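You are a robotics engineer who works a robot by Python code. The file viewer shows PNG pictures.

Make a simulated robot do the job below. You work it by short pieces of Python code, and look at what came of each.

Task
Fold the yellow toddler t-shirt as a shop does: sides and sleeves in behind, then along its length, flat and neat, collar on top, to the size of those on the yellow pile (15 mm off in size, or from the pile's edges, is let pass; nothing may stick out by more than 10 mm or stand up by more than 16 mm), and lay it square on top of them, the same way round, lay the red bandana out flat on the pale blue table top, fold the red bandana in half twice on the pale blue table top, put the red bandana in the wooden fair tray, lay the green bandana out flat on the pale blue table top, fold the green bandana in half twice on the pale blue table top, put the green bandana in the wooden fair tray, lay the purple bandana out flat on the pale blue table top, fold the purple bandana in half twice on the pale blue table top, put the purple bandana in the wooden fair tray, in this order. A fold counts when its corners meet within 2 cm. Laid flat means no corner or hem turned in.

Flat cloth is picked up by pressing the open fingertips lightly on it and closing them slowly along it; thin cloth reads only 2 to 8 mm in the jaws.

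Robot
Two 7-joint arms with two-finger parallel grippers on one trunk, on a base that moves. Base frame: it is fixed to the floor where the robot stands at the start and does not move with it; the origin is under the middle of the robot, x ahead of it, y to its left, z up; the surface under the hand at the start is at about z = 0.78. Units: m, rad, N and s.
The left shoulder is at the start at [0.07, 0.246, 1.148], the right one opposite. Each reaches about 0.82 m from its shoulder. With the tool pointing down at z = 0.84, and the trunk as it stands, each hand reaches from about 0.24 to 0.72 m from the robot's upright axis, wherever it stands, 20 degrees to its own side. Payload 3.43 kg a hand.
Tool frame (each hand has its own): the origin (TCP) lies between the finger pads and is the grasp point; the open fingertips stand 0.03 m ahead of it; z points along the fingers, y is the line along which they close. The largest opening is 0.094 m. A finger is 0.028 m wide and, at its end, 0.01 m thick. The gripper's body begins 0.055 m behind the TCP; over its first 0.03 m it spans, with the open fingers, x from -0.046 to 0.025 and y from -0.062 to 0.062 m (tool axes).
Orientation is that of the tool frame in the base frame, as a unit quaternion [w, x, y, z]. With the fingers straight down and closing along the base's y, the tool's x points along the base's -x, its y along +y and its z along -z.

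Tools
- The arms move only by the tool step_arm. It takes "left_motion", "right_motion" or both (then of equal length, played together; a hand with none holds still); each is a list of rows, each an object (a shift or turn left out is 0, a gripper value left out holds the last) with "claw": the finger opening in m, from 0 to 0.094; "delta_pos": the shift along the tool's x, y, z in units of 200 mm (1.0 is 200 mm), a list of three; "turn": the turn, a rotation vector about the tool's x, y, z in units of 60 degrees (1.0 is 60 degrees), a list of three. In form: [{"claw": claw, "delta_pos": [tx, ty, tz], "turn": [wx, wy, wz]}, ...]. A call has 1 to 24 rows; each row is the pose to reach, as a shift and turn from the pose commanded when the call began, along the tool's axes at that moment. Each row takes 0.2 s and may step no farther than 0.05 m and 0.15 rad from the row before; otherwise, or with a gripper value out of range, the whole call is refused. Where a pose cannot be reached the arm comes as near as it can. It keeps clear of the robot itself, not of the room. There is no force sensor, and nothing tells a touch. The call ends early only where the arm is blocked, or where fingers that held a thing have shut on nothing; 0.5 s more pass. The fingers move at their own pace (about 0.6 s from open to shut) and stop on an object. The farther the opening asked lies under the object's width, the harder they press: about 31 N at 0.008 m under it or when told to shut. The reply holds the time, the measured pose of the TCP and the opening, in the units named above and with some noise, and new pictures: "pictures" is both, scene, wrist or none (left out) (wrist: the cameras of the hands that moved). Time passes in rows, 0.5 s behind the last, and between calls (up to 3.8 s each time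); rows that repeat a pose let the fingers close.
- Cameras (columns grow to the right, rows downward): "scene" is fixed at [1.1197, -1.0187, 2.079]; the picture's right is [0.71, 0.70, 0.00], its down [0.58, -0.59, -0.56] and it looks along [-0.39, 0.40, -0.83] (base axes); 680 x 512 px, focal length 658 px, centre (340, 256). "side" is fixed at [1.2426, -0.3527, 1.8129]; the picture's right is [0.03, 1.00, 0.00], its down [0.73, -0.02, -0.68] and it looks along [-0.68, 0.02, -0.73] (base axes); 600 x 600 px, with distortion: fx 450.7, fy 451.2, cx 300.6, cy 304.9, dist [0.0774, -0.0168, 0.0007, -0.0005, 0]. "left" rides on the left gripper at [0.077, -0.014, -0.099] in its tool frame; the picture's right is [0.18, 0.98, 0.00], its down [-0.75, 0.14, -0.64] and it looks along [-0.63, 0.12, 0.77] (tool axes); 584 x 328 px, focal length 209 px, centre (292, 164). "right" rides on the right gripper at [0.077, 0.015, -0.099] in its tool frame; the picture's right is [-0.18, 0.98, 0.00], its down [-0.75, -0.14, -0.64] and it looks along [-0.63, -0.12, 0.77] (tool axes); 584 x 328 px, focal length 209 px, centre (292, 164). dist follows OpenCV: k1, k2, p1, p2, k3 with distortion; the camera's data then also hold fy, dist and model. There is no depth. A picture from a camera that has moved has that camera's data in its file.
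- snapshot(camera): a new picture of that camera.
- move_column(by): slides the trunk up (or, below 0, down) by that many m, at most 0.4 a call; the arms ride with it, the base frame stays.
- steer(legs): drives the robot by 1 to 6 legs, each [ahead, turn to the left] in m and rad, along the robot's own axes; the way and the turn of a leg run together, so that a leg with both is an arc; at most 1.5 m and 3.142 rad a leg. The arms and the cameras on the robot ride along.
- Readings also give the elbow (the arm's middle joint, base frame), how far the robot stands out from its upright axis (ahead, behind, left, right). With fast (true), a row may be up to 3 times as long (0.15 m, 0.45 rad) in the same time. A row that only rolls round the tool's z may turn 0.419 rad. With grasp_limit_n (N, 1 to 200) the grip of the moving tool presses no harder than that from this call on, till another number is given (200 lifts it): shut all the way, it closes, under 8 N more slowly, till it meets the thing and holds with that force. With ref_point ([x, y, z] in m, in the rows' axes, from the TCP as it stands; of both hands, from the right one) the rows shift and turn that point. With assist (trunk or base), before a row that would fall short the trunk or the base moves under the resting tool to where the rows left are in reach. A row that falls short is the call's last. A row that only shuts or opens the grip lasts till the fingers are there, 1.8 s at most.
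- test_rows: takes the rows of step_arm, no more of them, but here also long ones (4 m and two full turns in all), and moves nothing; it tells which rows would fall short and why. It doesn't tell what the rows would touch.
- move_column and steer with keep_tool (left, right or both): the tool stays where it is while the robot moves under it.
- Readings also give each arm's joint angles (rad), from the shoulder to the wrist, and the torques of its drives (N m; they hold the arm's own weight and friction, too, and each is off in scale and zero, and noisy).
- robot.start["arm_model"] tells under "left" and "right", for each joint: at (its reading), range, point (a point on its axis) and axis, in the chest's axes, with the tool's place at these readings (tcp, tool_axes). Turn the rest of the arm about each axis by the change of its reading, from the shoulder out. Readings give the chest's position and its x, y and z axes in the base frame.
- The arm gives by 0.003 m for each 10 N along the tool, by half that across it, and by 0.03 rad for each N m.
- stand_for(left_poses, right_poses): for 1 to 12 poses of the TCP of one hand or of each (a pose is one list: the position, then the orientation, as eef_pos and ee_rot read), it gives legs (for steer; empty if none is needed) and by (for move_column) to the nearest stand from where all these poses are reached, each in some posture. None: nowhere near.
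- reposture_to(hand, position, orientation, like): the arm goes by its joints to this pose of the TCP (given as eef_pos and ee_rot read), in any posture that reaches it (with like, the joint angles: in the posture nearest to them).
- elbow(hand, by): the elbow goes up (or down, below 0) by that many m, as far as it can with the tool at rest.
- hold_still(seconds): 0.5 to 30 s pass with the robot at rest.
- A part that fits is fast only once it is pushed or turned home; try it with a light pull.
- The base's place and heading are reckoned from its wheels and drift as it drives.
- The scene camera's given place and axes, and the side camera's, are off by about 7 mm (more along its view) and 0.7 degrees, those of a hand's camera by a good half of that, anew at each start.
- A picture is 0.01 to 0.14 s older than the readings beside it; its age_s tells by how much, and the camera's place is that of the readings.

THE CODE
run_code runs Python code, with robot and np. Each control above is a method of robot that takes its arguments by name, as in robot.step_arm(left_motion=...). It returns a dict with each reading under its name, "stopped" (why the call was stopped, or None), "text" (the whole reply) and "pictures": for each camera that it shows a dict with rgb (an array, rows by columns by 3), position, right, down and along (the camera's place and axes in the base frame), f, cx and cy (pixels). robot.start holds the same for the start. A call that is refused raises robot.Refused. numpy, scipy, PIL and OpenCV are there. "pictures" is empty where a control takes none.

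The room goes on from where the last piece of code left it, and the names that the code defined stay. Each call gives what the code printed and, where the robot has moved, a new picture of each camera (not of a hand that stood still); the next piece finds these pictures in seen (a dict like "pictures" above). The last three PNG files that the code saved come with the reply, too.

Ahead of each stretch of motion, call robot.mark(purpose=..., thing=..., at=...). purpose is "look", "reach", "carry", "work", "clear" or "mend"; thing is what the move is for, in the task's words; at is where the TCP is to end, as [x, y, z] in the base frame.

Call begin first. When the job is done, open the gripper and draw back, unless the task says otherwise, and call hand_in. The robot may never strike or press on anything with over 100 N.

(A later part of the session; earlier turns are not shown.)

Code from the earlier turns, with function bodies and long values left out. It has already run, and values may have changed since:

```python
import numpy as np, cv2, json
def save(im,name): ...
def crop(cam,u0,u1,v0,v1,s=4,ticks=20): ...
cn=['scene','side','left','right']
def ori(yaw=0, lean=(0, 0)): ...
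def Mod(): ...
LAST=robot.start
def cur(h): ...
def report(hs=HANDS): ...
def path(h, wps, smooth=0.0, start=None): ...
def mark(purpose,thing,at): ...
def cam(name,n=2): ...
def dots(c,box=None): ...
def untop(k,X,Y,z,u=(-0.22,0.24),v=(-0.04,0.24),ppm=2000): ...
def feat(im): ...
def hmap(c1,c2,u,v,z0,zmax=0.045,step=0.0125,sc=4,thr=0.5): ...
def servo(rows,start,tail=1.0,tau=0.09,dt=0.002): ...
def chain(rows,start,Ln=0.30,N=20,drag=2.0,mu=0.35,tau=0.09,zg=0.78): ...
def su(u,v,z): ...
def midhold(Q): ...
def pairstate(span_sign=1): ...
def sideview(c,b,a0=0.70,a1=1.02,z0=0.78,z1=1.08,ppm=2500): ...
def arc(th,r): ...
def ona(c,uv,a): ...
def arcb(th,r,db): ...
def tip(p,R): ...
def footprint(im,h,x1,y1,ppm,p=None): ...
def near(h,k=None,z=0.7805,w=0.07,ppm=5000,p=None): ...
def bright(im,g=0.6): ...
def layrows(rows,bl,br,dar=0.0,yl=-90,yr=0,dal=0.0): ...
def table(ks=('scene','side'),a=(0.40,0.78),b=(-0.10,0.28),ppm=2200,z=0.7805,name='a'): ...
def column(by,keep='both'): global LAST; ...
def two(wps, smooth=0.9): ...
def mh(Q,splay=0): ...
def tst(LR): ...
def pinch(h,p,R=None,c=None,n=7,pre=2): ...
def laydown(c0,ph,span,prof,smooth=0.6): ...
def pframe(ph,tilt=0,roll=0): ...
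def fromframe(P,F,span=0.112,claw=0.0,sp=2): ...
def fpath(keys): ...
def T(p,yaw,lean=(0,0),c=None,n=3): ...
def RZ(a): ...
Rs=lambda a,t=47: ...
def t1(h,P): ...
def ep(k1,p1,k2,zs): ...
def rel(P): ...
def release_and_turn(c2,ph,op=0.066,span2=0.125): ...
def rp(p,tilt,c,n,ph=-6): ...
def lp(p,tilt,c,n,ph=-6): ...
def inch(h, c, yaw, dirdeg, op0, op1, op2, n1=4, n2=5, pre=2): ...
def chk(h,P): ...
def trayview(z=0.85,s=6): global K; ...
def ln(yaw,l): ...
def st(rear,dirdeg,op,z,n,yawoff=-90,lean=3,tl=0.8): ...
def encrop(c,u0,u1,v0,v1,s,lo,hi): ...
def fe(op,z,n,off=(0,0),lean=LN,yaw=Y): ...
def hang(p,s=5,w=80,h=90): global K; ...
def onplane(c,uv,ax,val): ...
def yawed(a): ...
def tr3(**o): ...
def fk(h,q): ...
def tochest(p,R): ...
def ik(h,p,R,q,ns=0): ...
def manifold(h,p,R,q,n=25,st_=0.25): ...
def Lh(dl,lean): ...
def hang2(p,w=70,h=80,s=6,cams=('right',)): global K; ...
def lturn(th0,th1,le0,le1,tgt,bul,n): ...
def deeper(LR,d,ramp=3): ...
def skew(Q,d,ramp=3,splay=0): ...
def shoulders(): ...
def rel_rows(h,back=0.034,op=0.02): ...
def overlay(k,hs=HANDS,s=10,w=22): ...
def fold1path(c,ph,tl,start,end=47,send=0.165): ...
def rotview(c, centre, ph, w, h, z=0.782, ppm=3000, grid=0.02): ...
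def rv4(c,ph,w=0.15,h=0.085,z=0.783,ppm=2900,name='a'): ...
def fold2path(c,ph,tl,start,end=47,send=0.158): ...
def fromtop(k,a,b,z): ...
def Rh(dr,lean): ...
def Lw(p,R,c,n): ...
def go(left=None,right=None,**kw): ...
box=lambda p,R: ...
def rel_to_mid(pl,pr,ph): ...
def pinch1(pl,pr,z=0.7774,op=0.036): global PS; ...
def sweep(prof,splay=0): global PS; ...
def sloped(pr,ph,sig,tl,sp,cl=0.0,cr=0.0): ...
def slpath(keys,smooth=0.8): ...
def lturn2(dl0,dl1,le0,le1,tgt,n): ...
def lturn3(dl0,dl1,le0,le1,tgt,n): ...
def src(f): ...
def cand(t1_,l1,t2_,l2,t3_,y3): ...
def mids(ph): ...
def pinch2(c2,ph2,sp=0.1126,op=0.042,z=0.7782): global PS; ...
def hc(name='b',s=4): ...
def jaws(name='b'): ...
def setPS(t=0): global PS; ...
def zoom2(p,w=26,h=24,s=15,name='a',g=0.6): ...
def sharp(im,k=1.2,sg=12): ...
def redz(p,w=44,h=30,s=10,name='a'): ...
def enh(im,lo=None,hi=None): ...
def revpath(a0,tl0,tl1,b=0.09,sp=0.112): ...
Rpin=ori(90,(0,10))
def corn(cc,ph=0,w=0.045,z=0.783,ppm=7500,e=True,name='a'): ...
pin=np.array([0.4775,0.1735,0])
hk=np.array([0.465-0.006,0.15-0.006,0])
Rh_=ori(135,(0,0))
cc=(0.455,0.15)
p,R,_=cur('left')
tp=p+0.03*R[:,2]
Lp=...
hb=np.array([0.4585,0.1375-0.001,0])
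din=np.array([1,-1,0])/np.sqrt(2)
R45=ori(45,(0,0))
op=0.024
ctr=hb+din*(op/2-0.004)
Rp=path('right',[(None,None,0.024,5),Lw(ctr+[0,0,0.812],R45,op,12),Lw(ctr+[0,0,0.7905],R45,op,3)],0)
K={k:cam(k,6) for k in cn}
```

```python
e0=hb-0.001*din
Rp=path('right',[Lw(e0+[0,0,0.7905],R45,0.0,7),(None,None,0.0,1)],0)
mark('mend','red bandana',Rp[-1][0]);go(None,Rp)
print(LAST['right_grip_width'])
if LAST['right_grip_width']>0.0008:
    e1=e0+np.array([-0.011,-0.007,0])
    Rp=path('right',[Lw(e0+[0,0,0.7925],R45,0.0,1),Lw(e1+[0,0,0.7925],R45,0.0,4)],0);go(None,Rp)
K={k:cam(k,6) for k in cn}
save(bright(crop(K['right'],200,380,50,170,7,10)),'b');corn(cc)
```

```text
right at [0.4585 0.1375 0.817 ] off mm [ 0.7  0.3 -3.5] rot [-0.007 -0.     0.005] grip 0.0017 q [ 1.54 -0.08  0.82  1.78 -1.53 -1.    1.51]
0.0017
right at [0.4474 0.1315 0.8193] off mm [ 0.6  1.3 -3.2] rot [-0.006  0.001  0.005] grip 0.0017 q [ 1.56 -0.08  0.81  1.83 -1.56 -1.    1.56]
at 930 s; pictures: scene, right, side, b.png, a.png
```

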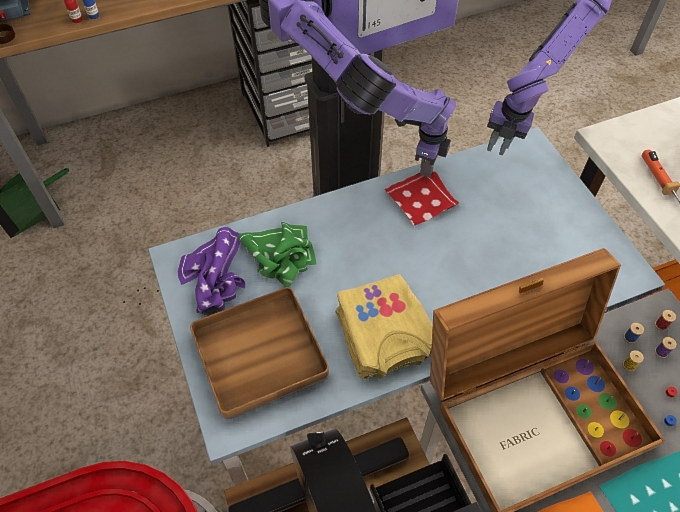

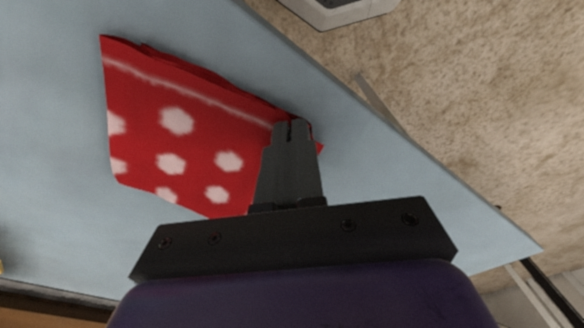

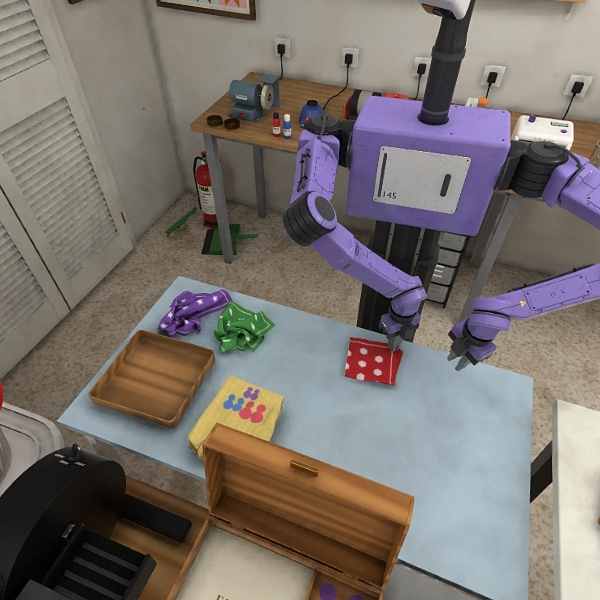

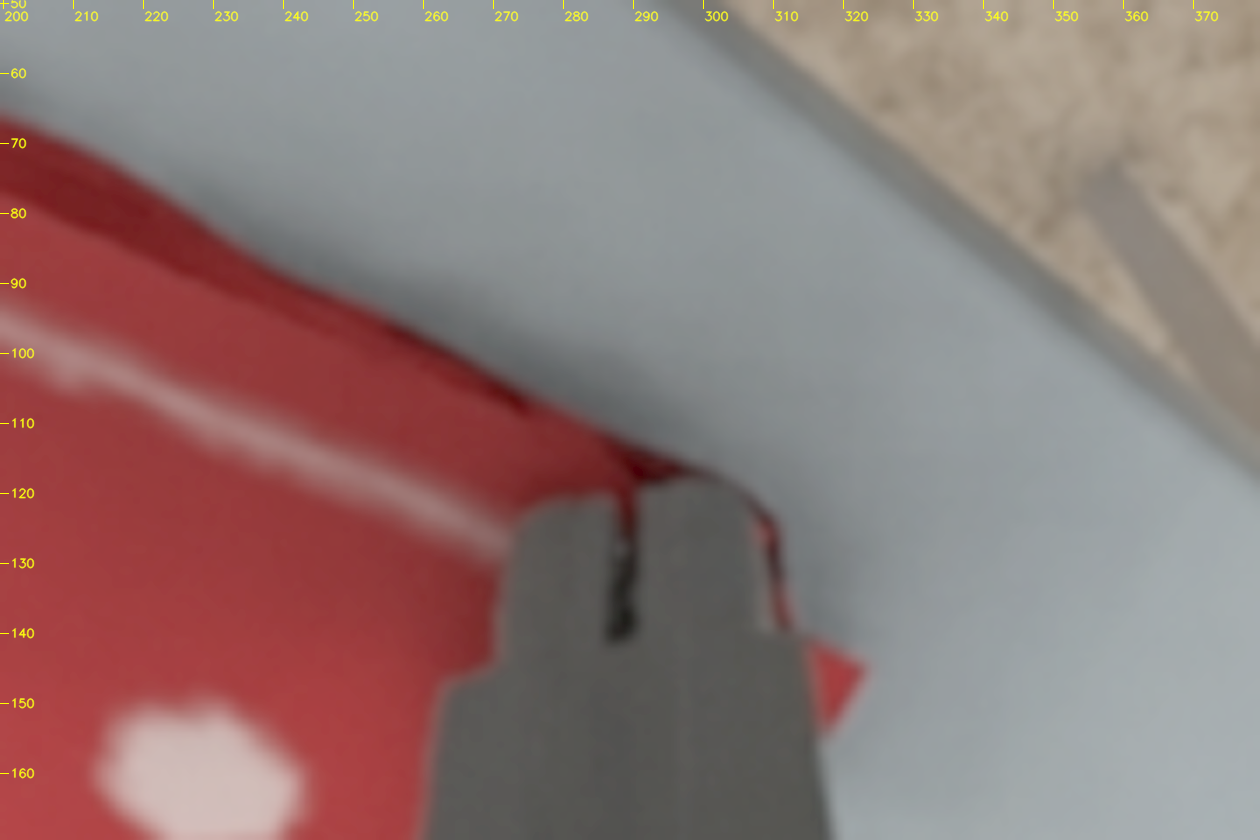

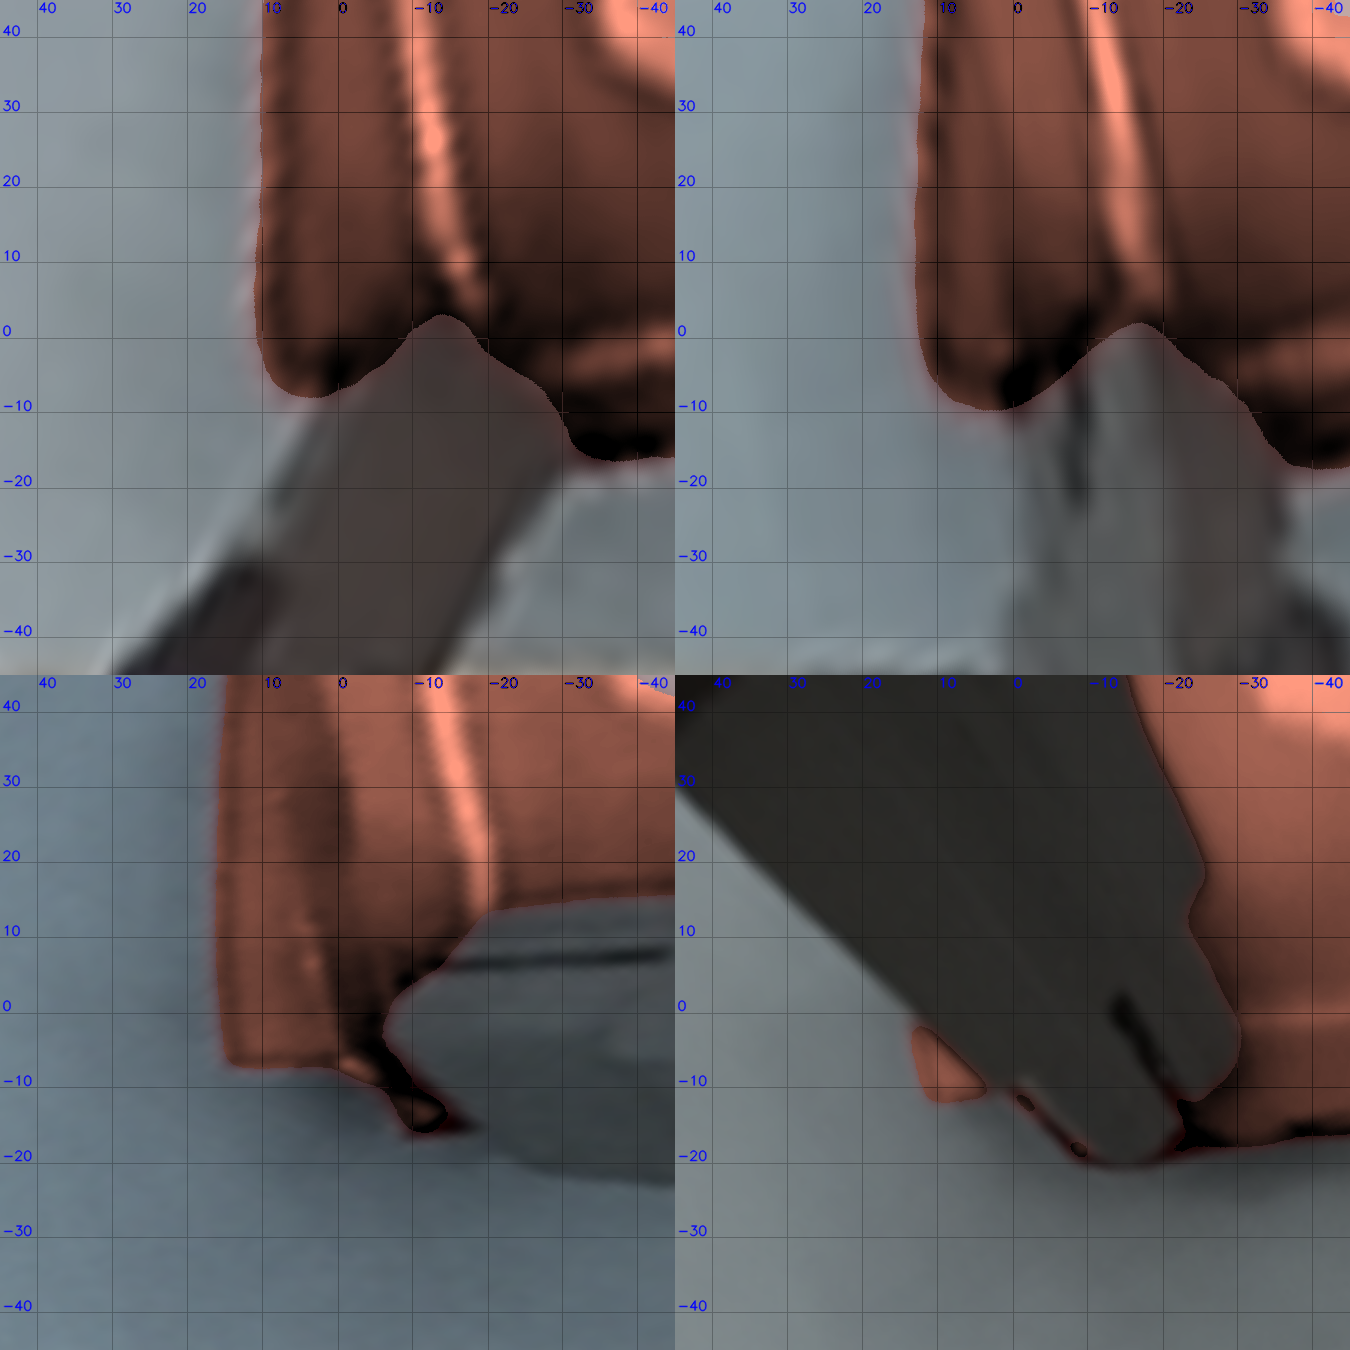

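```python
e2=e1+np.array([0.010,0.026,0])
Rp=path('right',[Lw(e1+[0.002,0.002,0.803],R45,0.0,2),Lw(e2+[0,0,0.806],R45,0.0,5)],0);mark('mend','red bandana',Rp[-1][0]);go(None,Rp)
K={k:cam(k,6) for k in cn}
save(np.hstack([bright(crop(K['right'],180,380,20,180,5,10)),bright(crop(K['left'],130,250,80,200,7,10))[:800]]),'b');corn(cc)
```

```text
right at [0.4576 0.1576 0.8328] off mm [ 0.8  1.4 -3.2] rot [-0.007 -0.     0.005] grip 0.0017 q [ 1.57 -0.12  0.86  1.76 -1.46 -1.04  1.51]
at 932 s; pictures: scene, right, side, b.png, a.png
```

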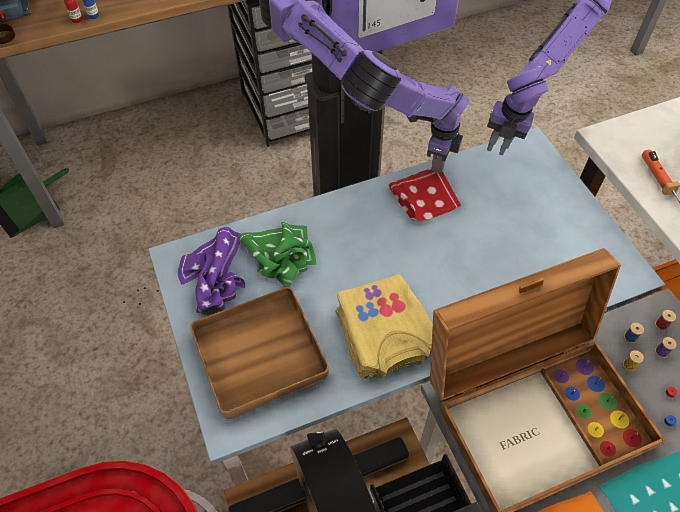

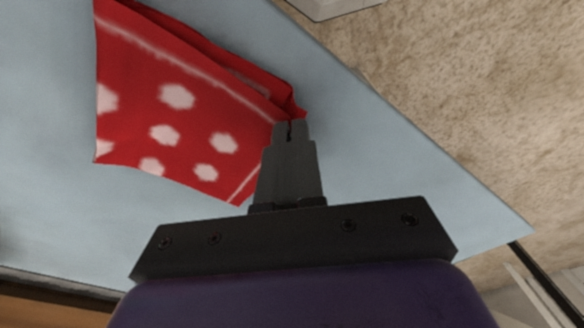

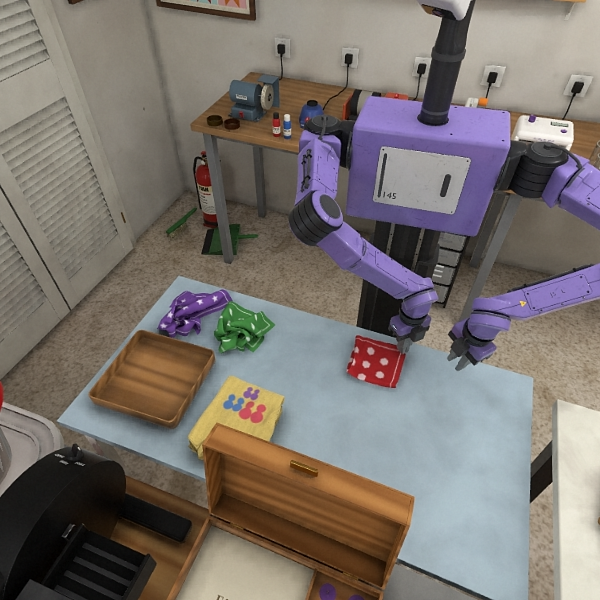

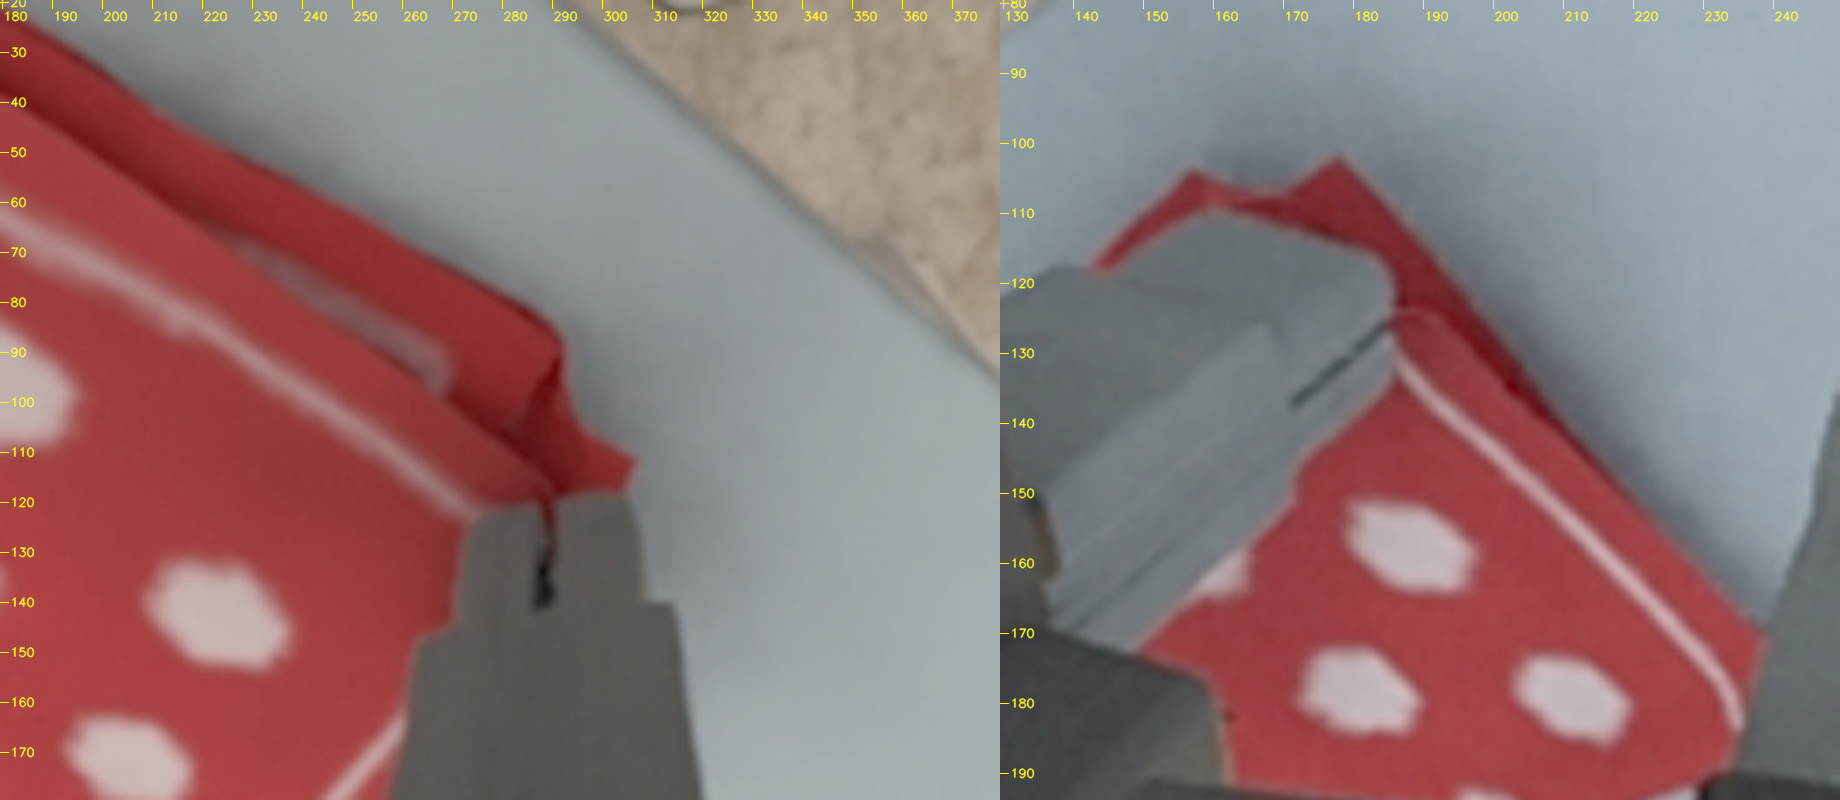

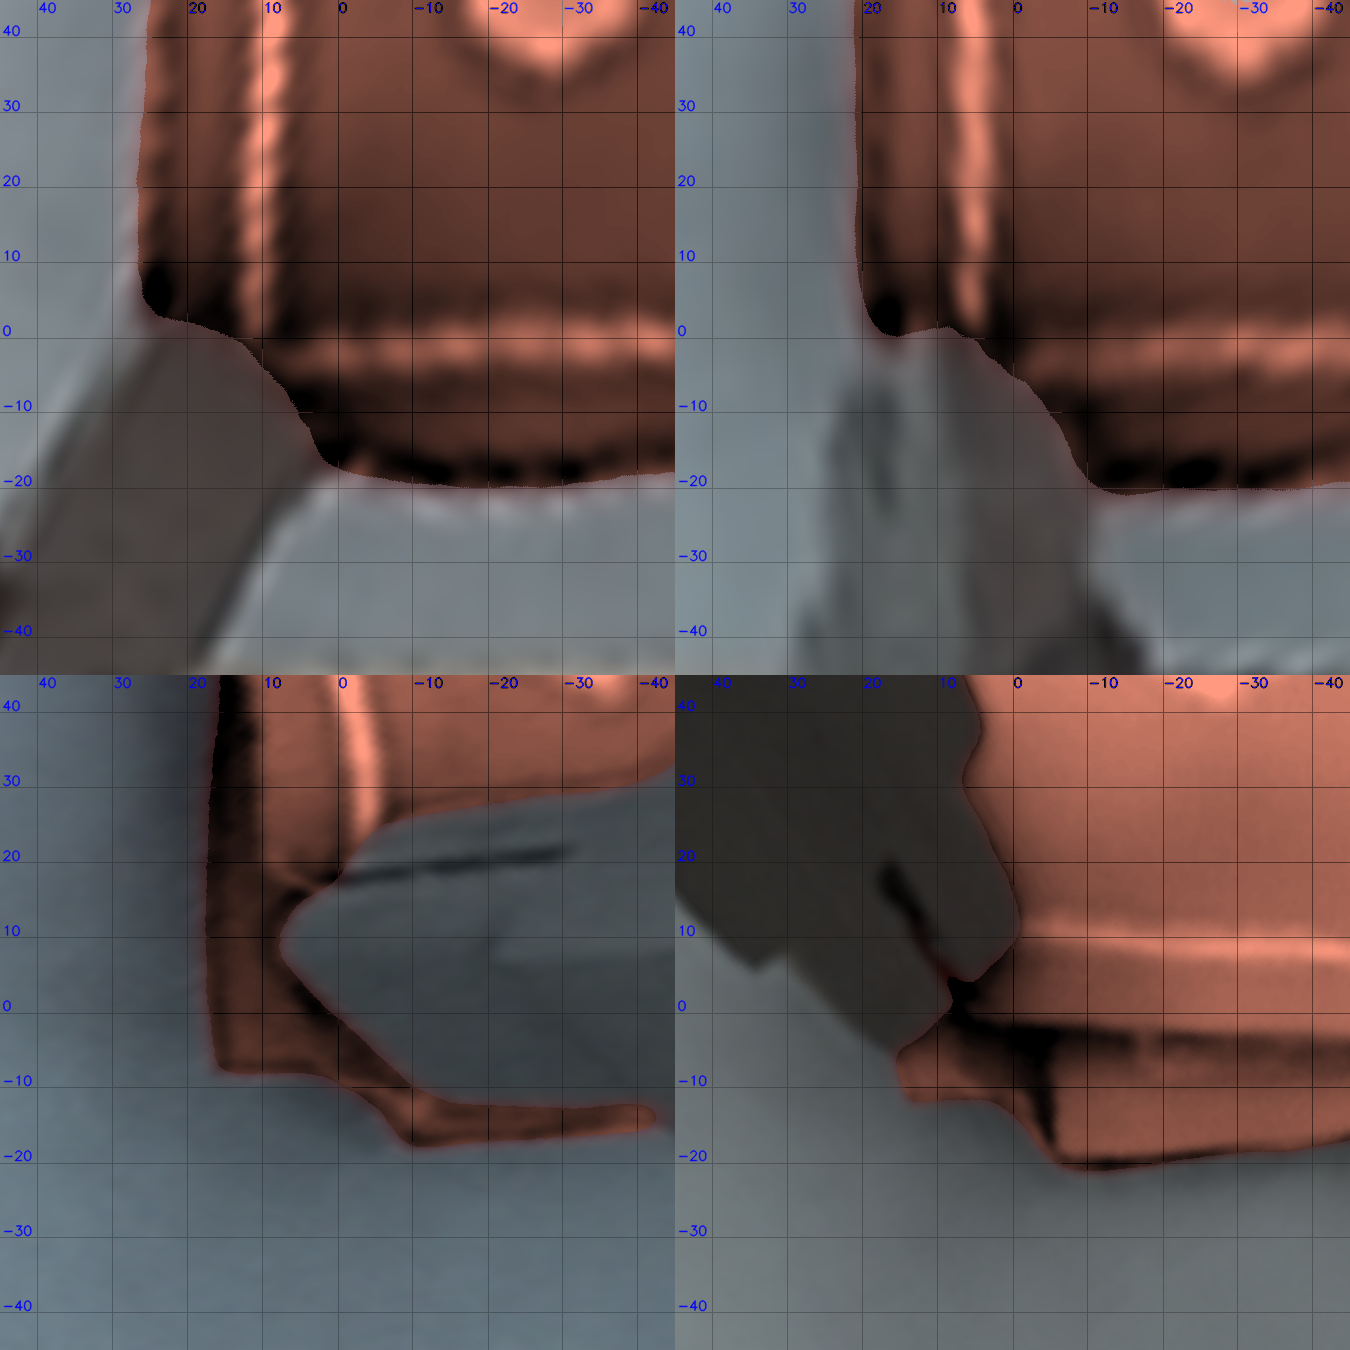

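```python
e3=np.array([0.4545,0.1378,0]);do=-din
op=0.02
Rp=path('right',[Lw(e3+[0,0,0.796],R45,0.0,3),Lw(e3+[0,0,0.7915],R45,0.0,2),Lw(e3+do*op/2+[0,0,0.7915],R45,op,4),Lw(e3+do*op/2+[0,0,0.796],R45,op,1),
  Lw(e3+do*(op/2+0.010)+[0,0,0.795],R45,op,3),Lw(e3+do*(op/2+0.009)+[0,0,0.7855],R45,op,3),(None,None,None,1),Lw(e3+do*(op/2+0.009)+[0,0,0.80],R45,op,2),
  T((0.432,0.125,0.825),70,(10,0),0.0,5)],0)
mark('mend','red bandana',Rp[-1][0]);go(None,Rp)
K={k:cam(k,6) for k in cn}
save(np.hstack([bright(crop(K['right'],200,400,60,220,5,10)),bright(crop(K['left'],130,250,80,200,7,10))[:800]]),'b');corn(cc)
```

```text
right at [0.427  0.126  0.8518] off mm [ 0.2  1.  -2.7] rot [-0.006 -0.005  0.006] grip 0.0 q [ 1.68 -0.18  0.82  2.01 -1.69 -1.13  1.5 ]
at 937 s; pictures: scene, right, side, b.png, a.png
```

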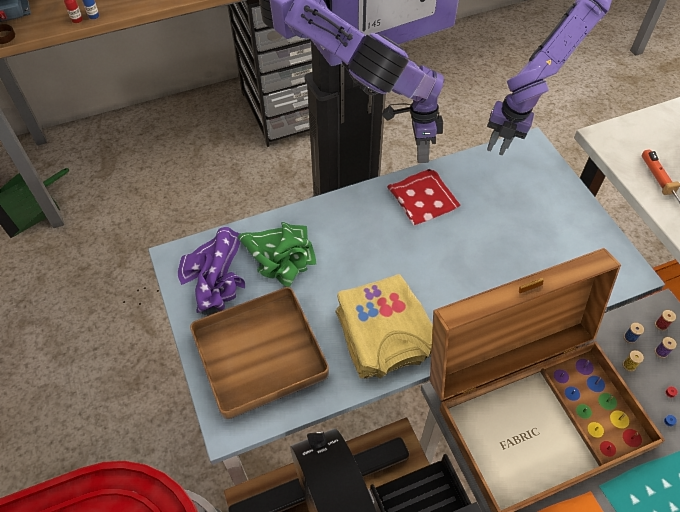

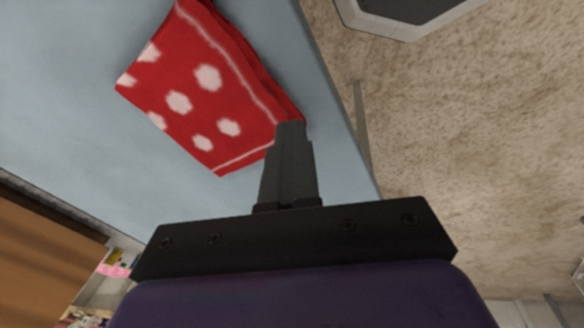

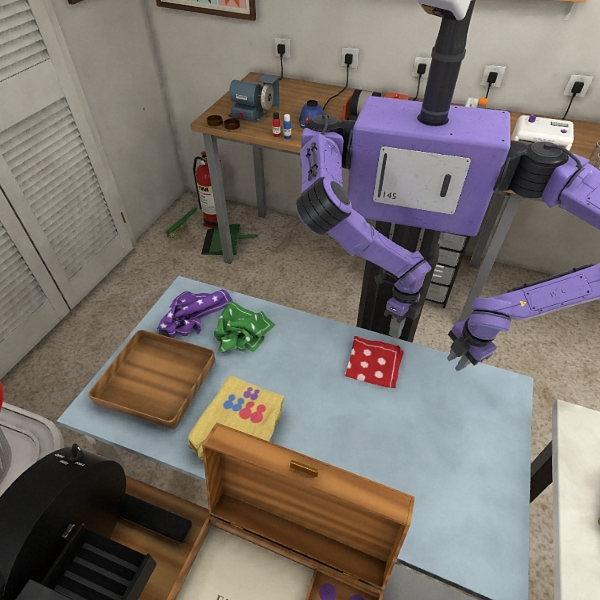

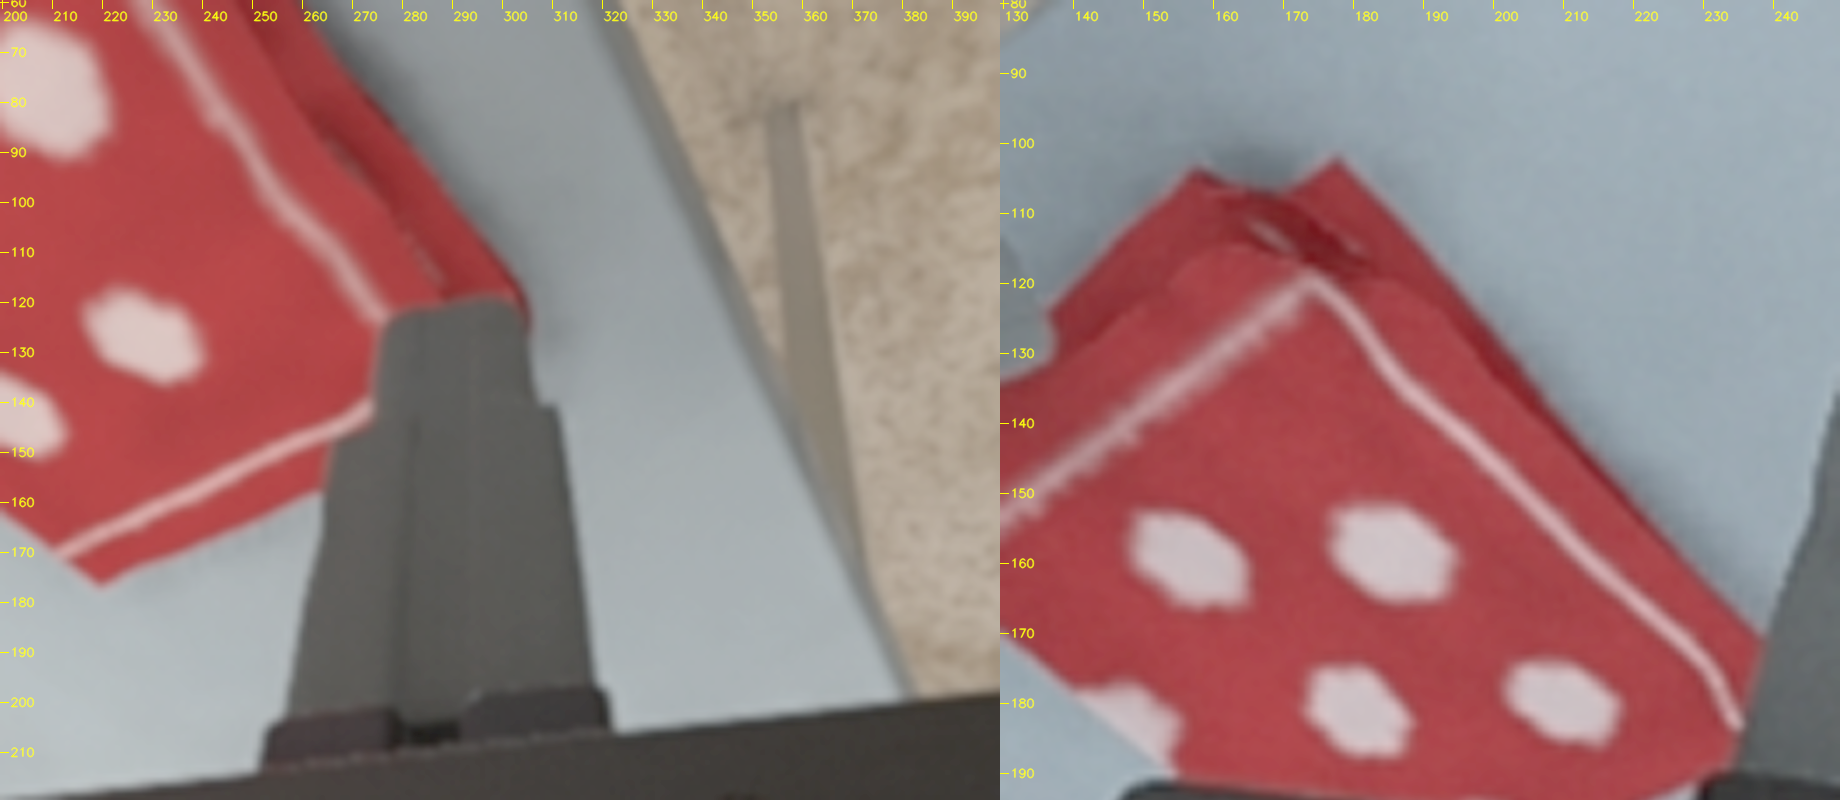

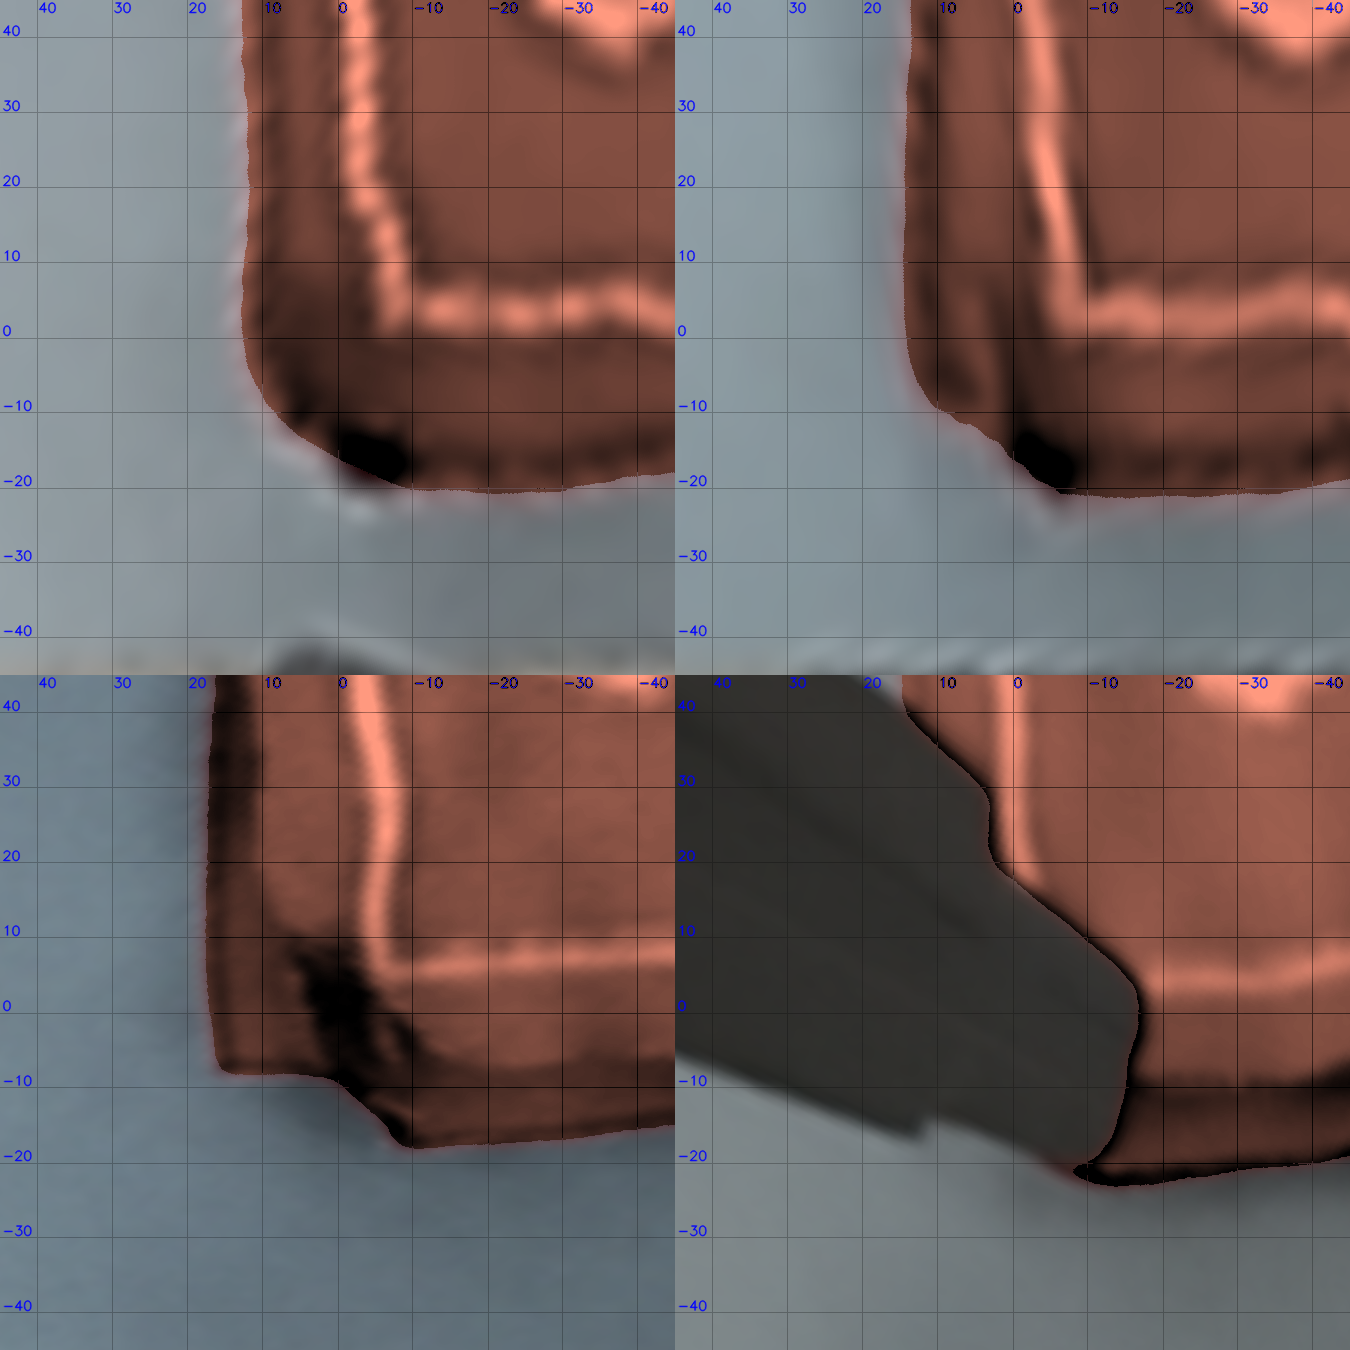

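```python
Rd=ori(92,(25,0));d0=np.array([0.455-0.0165+0.0078,0.15-0.026-0.001,0])
Rp=path('right',[Lw(d0+[0,0,0.80],Rd,0.0,4),Lw(d0+[0,0,0.7838],Rd,0.0,3),(None,None,None,1),Lw(d0+[0.006,0.016,0.7838],Rd,0.0,5),(None,None,None,1),Lw(d0+[0.005,0.015,0.795],Rd,0.0,2),Lw(d0+[-0.012,0.0,0.83],Rd,0.0,3)],0)
mark('mend','red bandana',Rp[-1][0]);go(None,Rp)
K={k:cam(k,6) for k in cn}
save(np.hstack([bright(crop(K['right'],170,370,20,180,5,10)),bright(crop(K['left'],130,250,80,200,7,10))[:800]]),'b');corn(cc)
```

```text
right at [0.4216 0.1243 0.854 ] off mm [-0.   1.3 -3.2] rot [-0.006 -0.003  0.005] grip 0.0 q [ 1.45 -0.14  0.87  2.04 -1.82 -1.66  1.42]
at 942 s; pictures: scene, right, side, b.png, a.png
```

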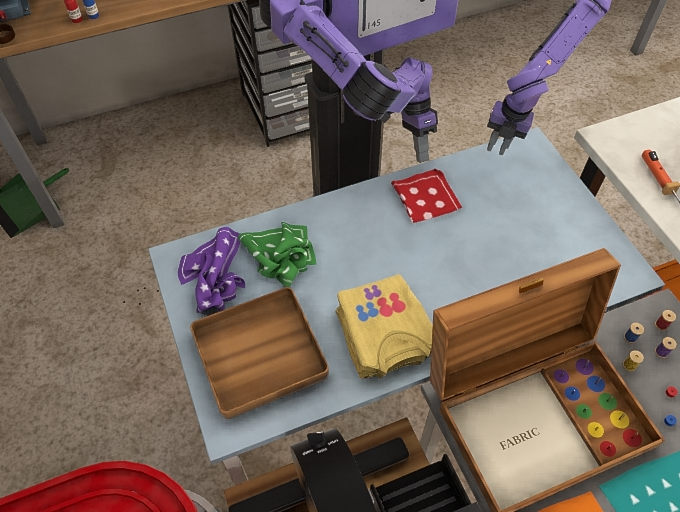

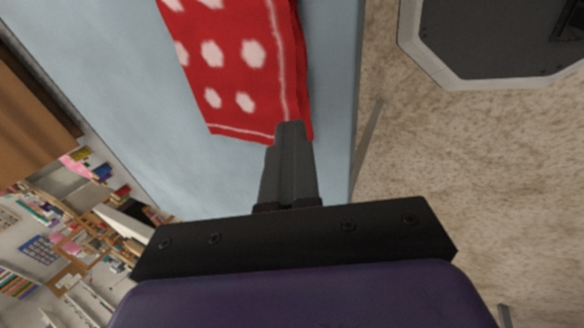

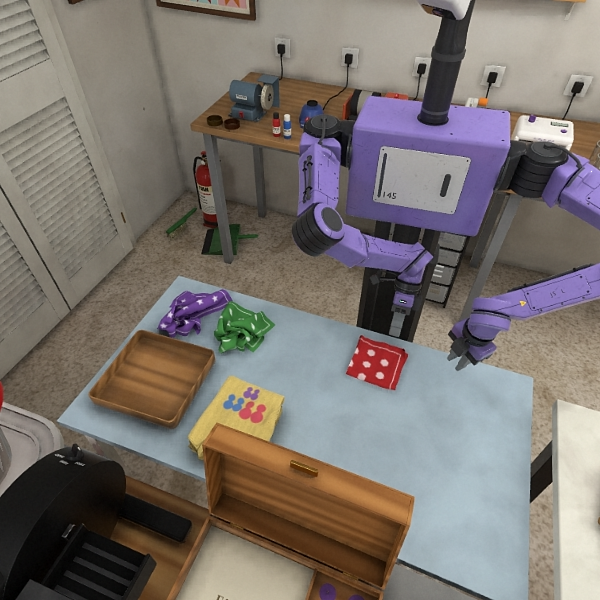

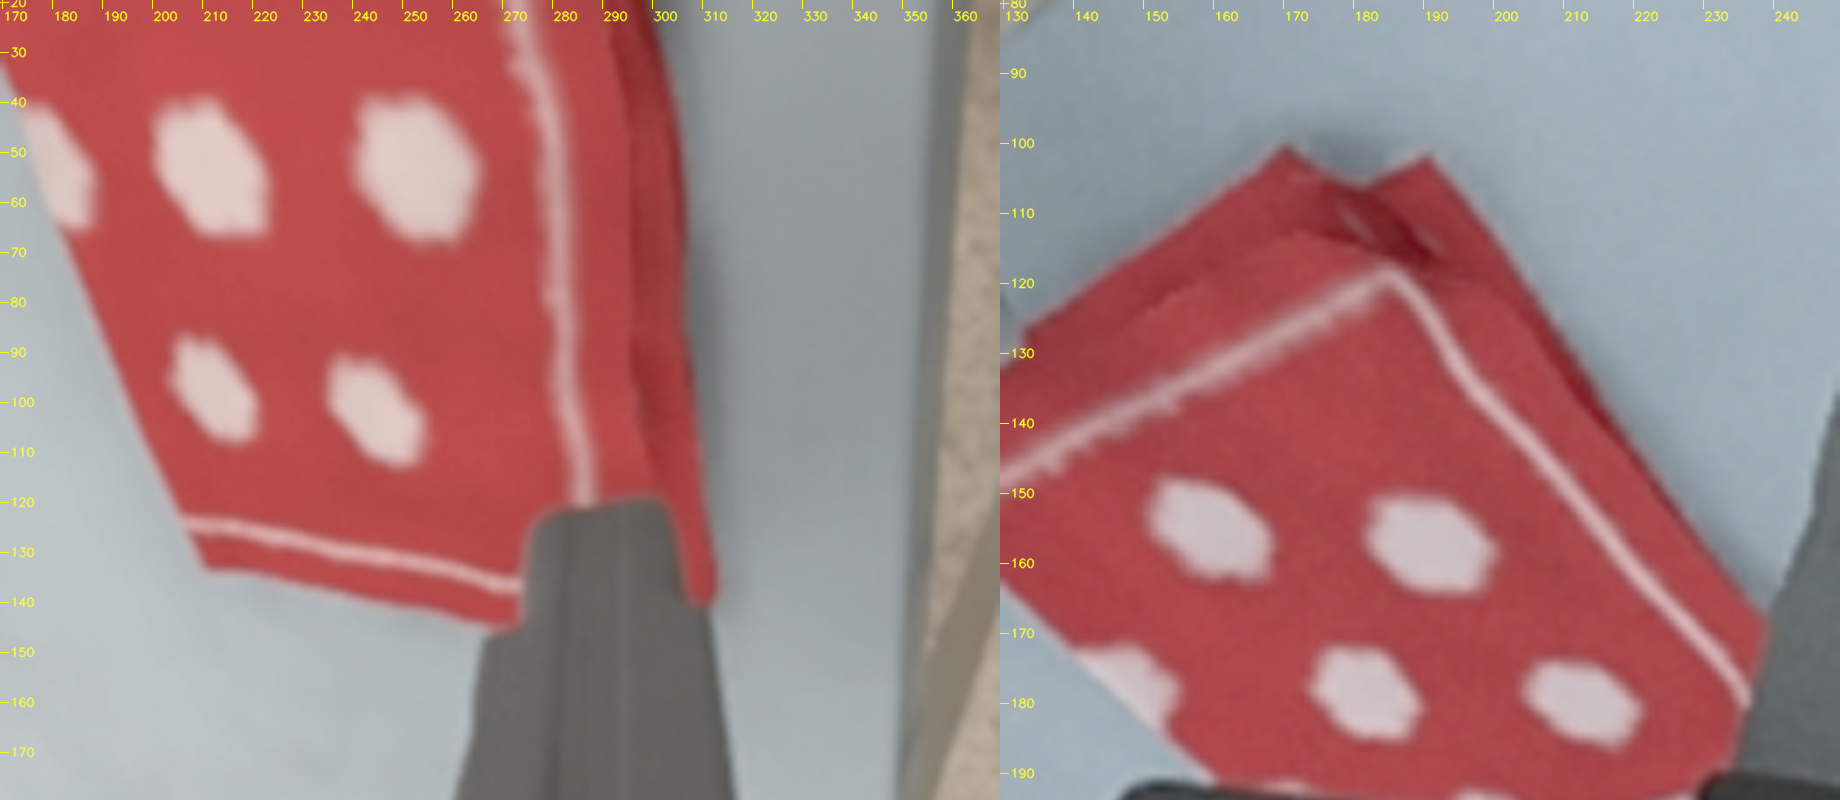

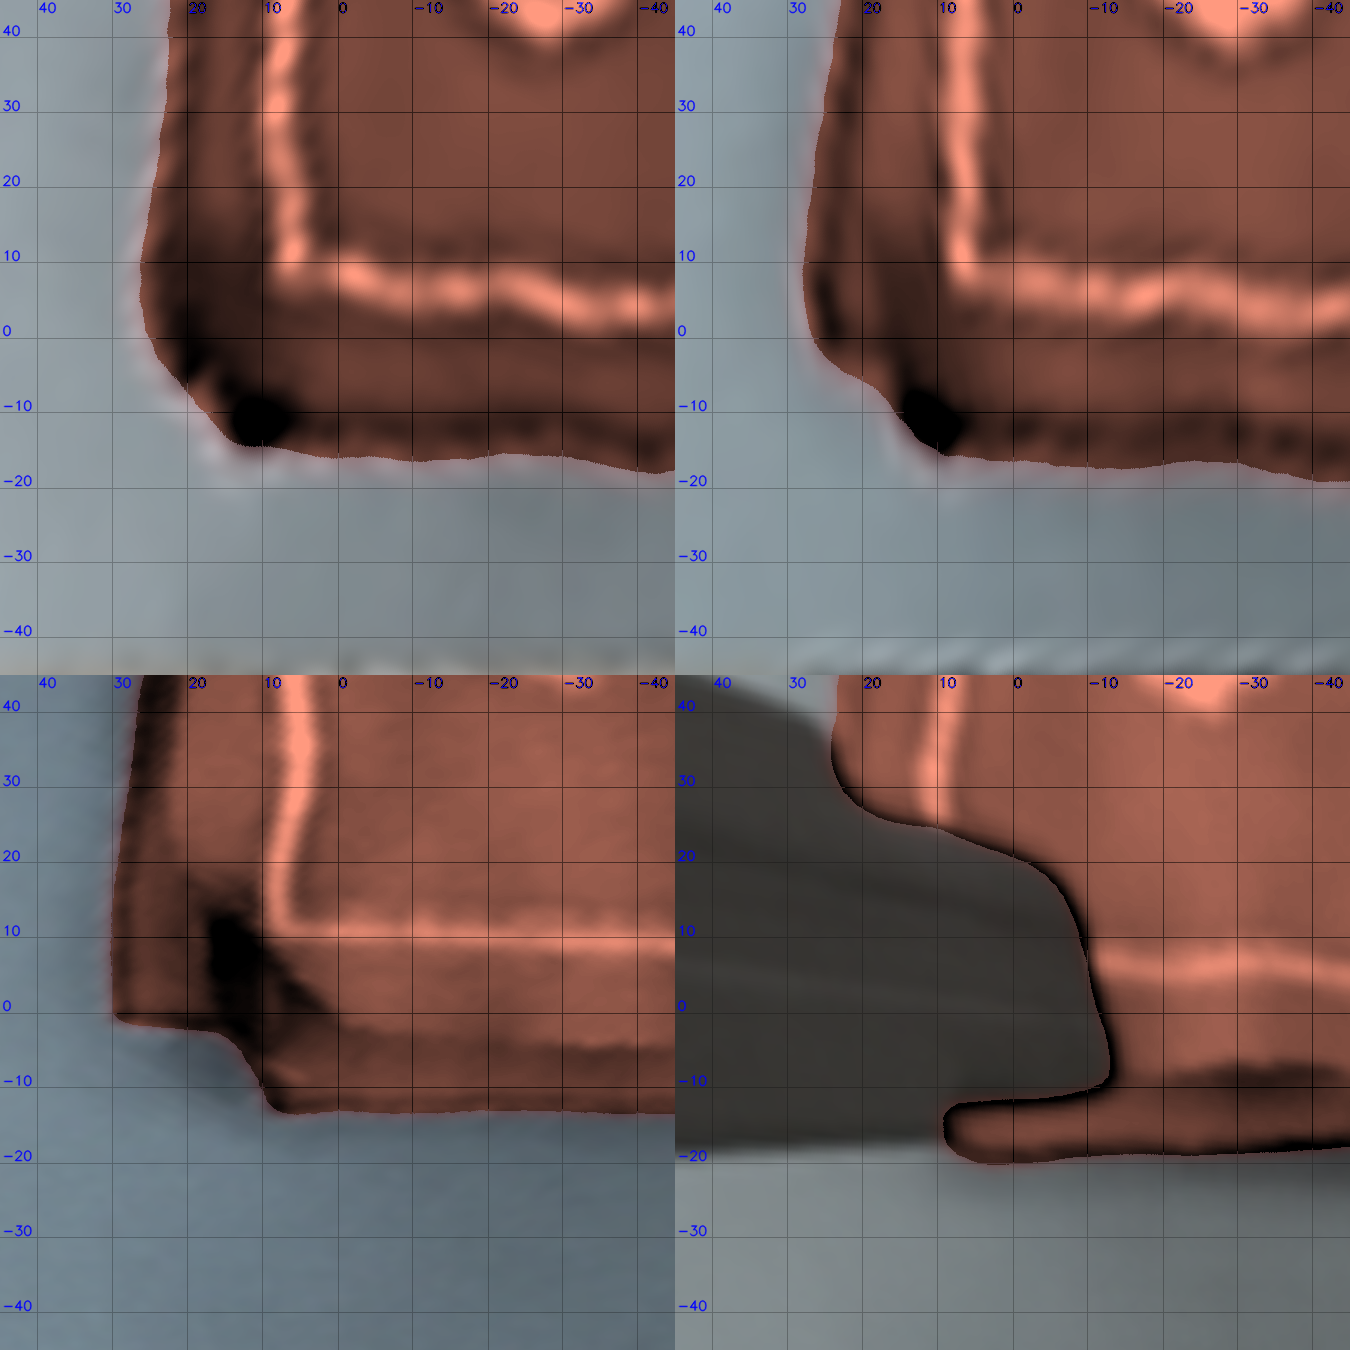

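```python
c3=(0.505,0.10)
ims=[rotview(K[k],c3,0,0.085,0.085,0.784,4600,0.01) for k in cn]
save(np.vstack([np.hstack([enh(i) for i in ims[:2]]),np.hstack([enh(i) for i in ims[2:]])]),'a')
```

```text
at 942 s; pictures: a.png
```

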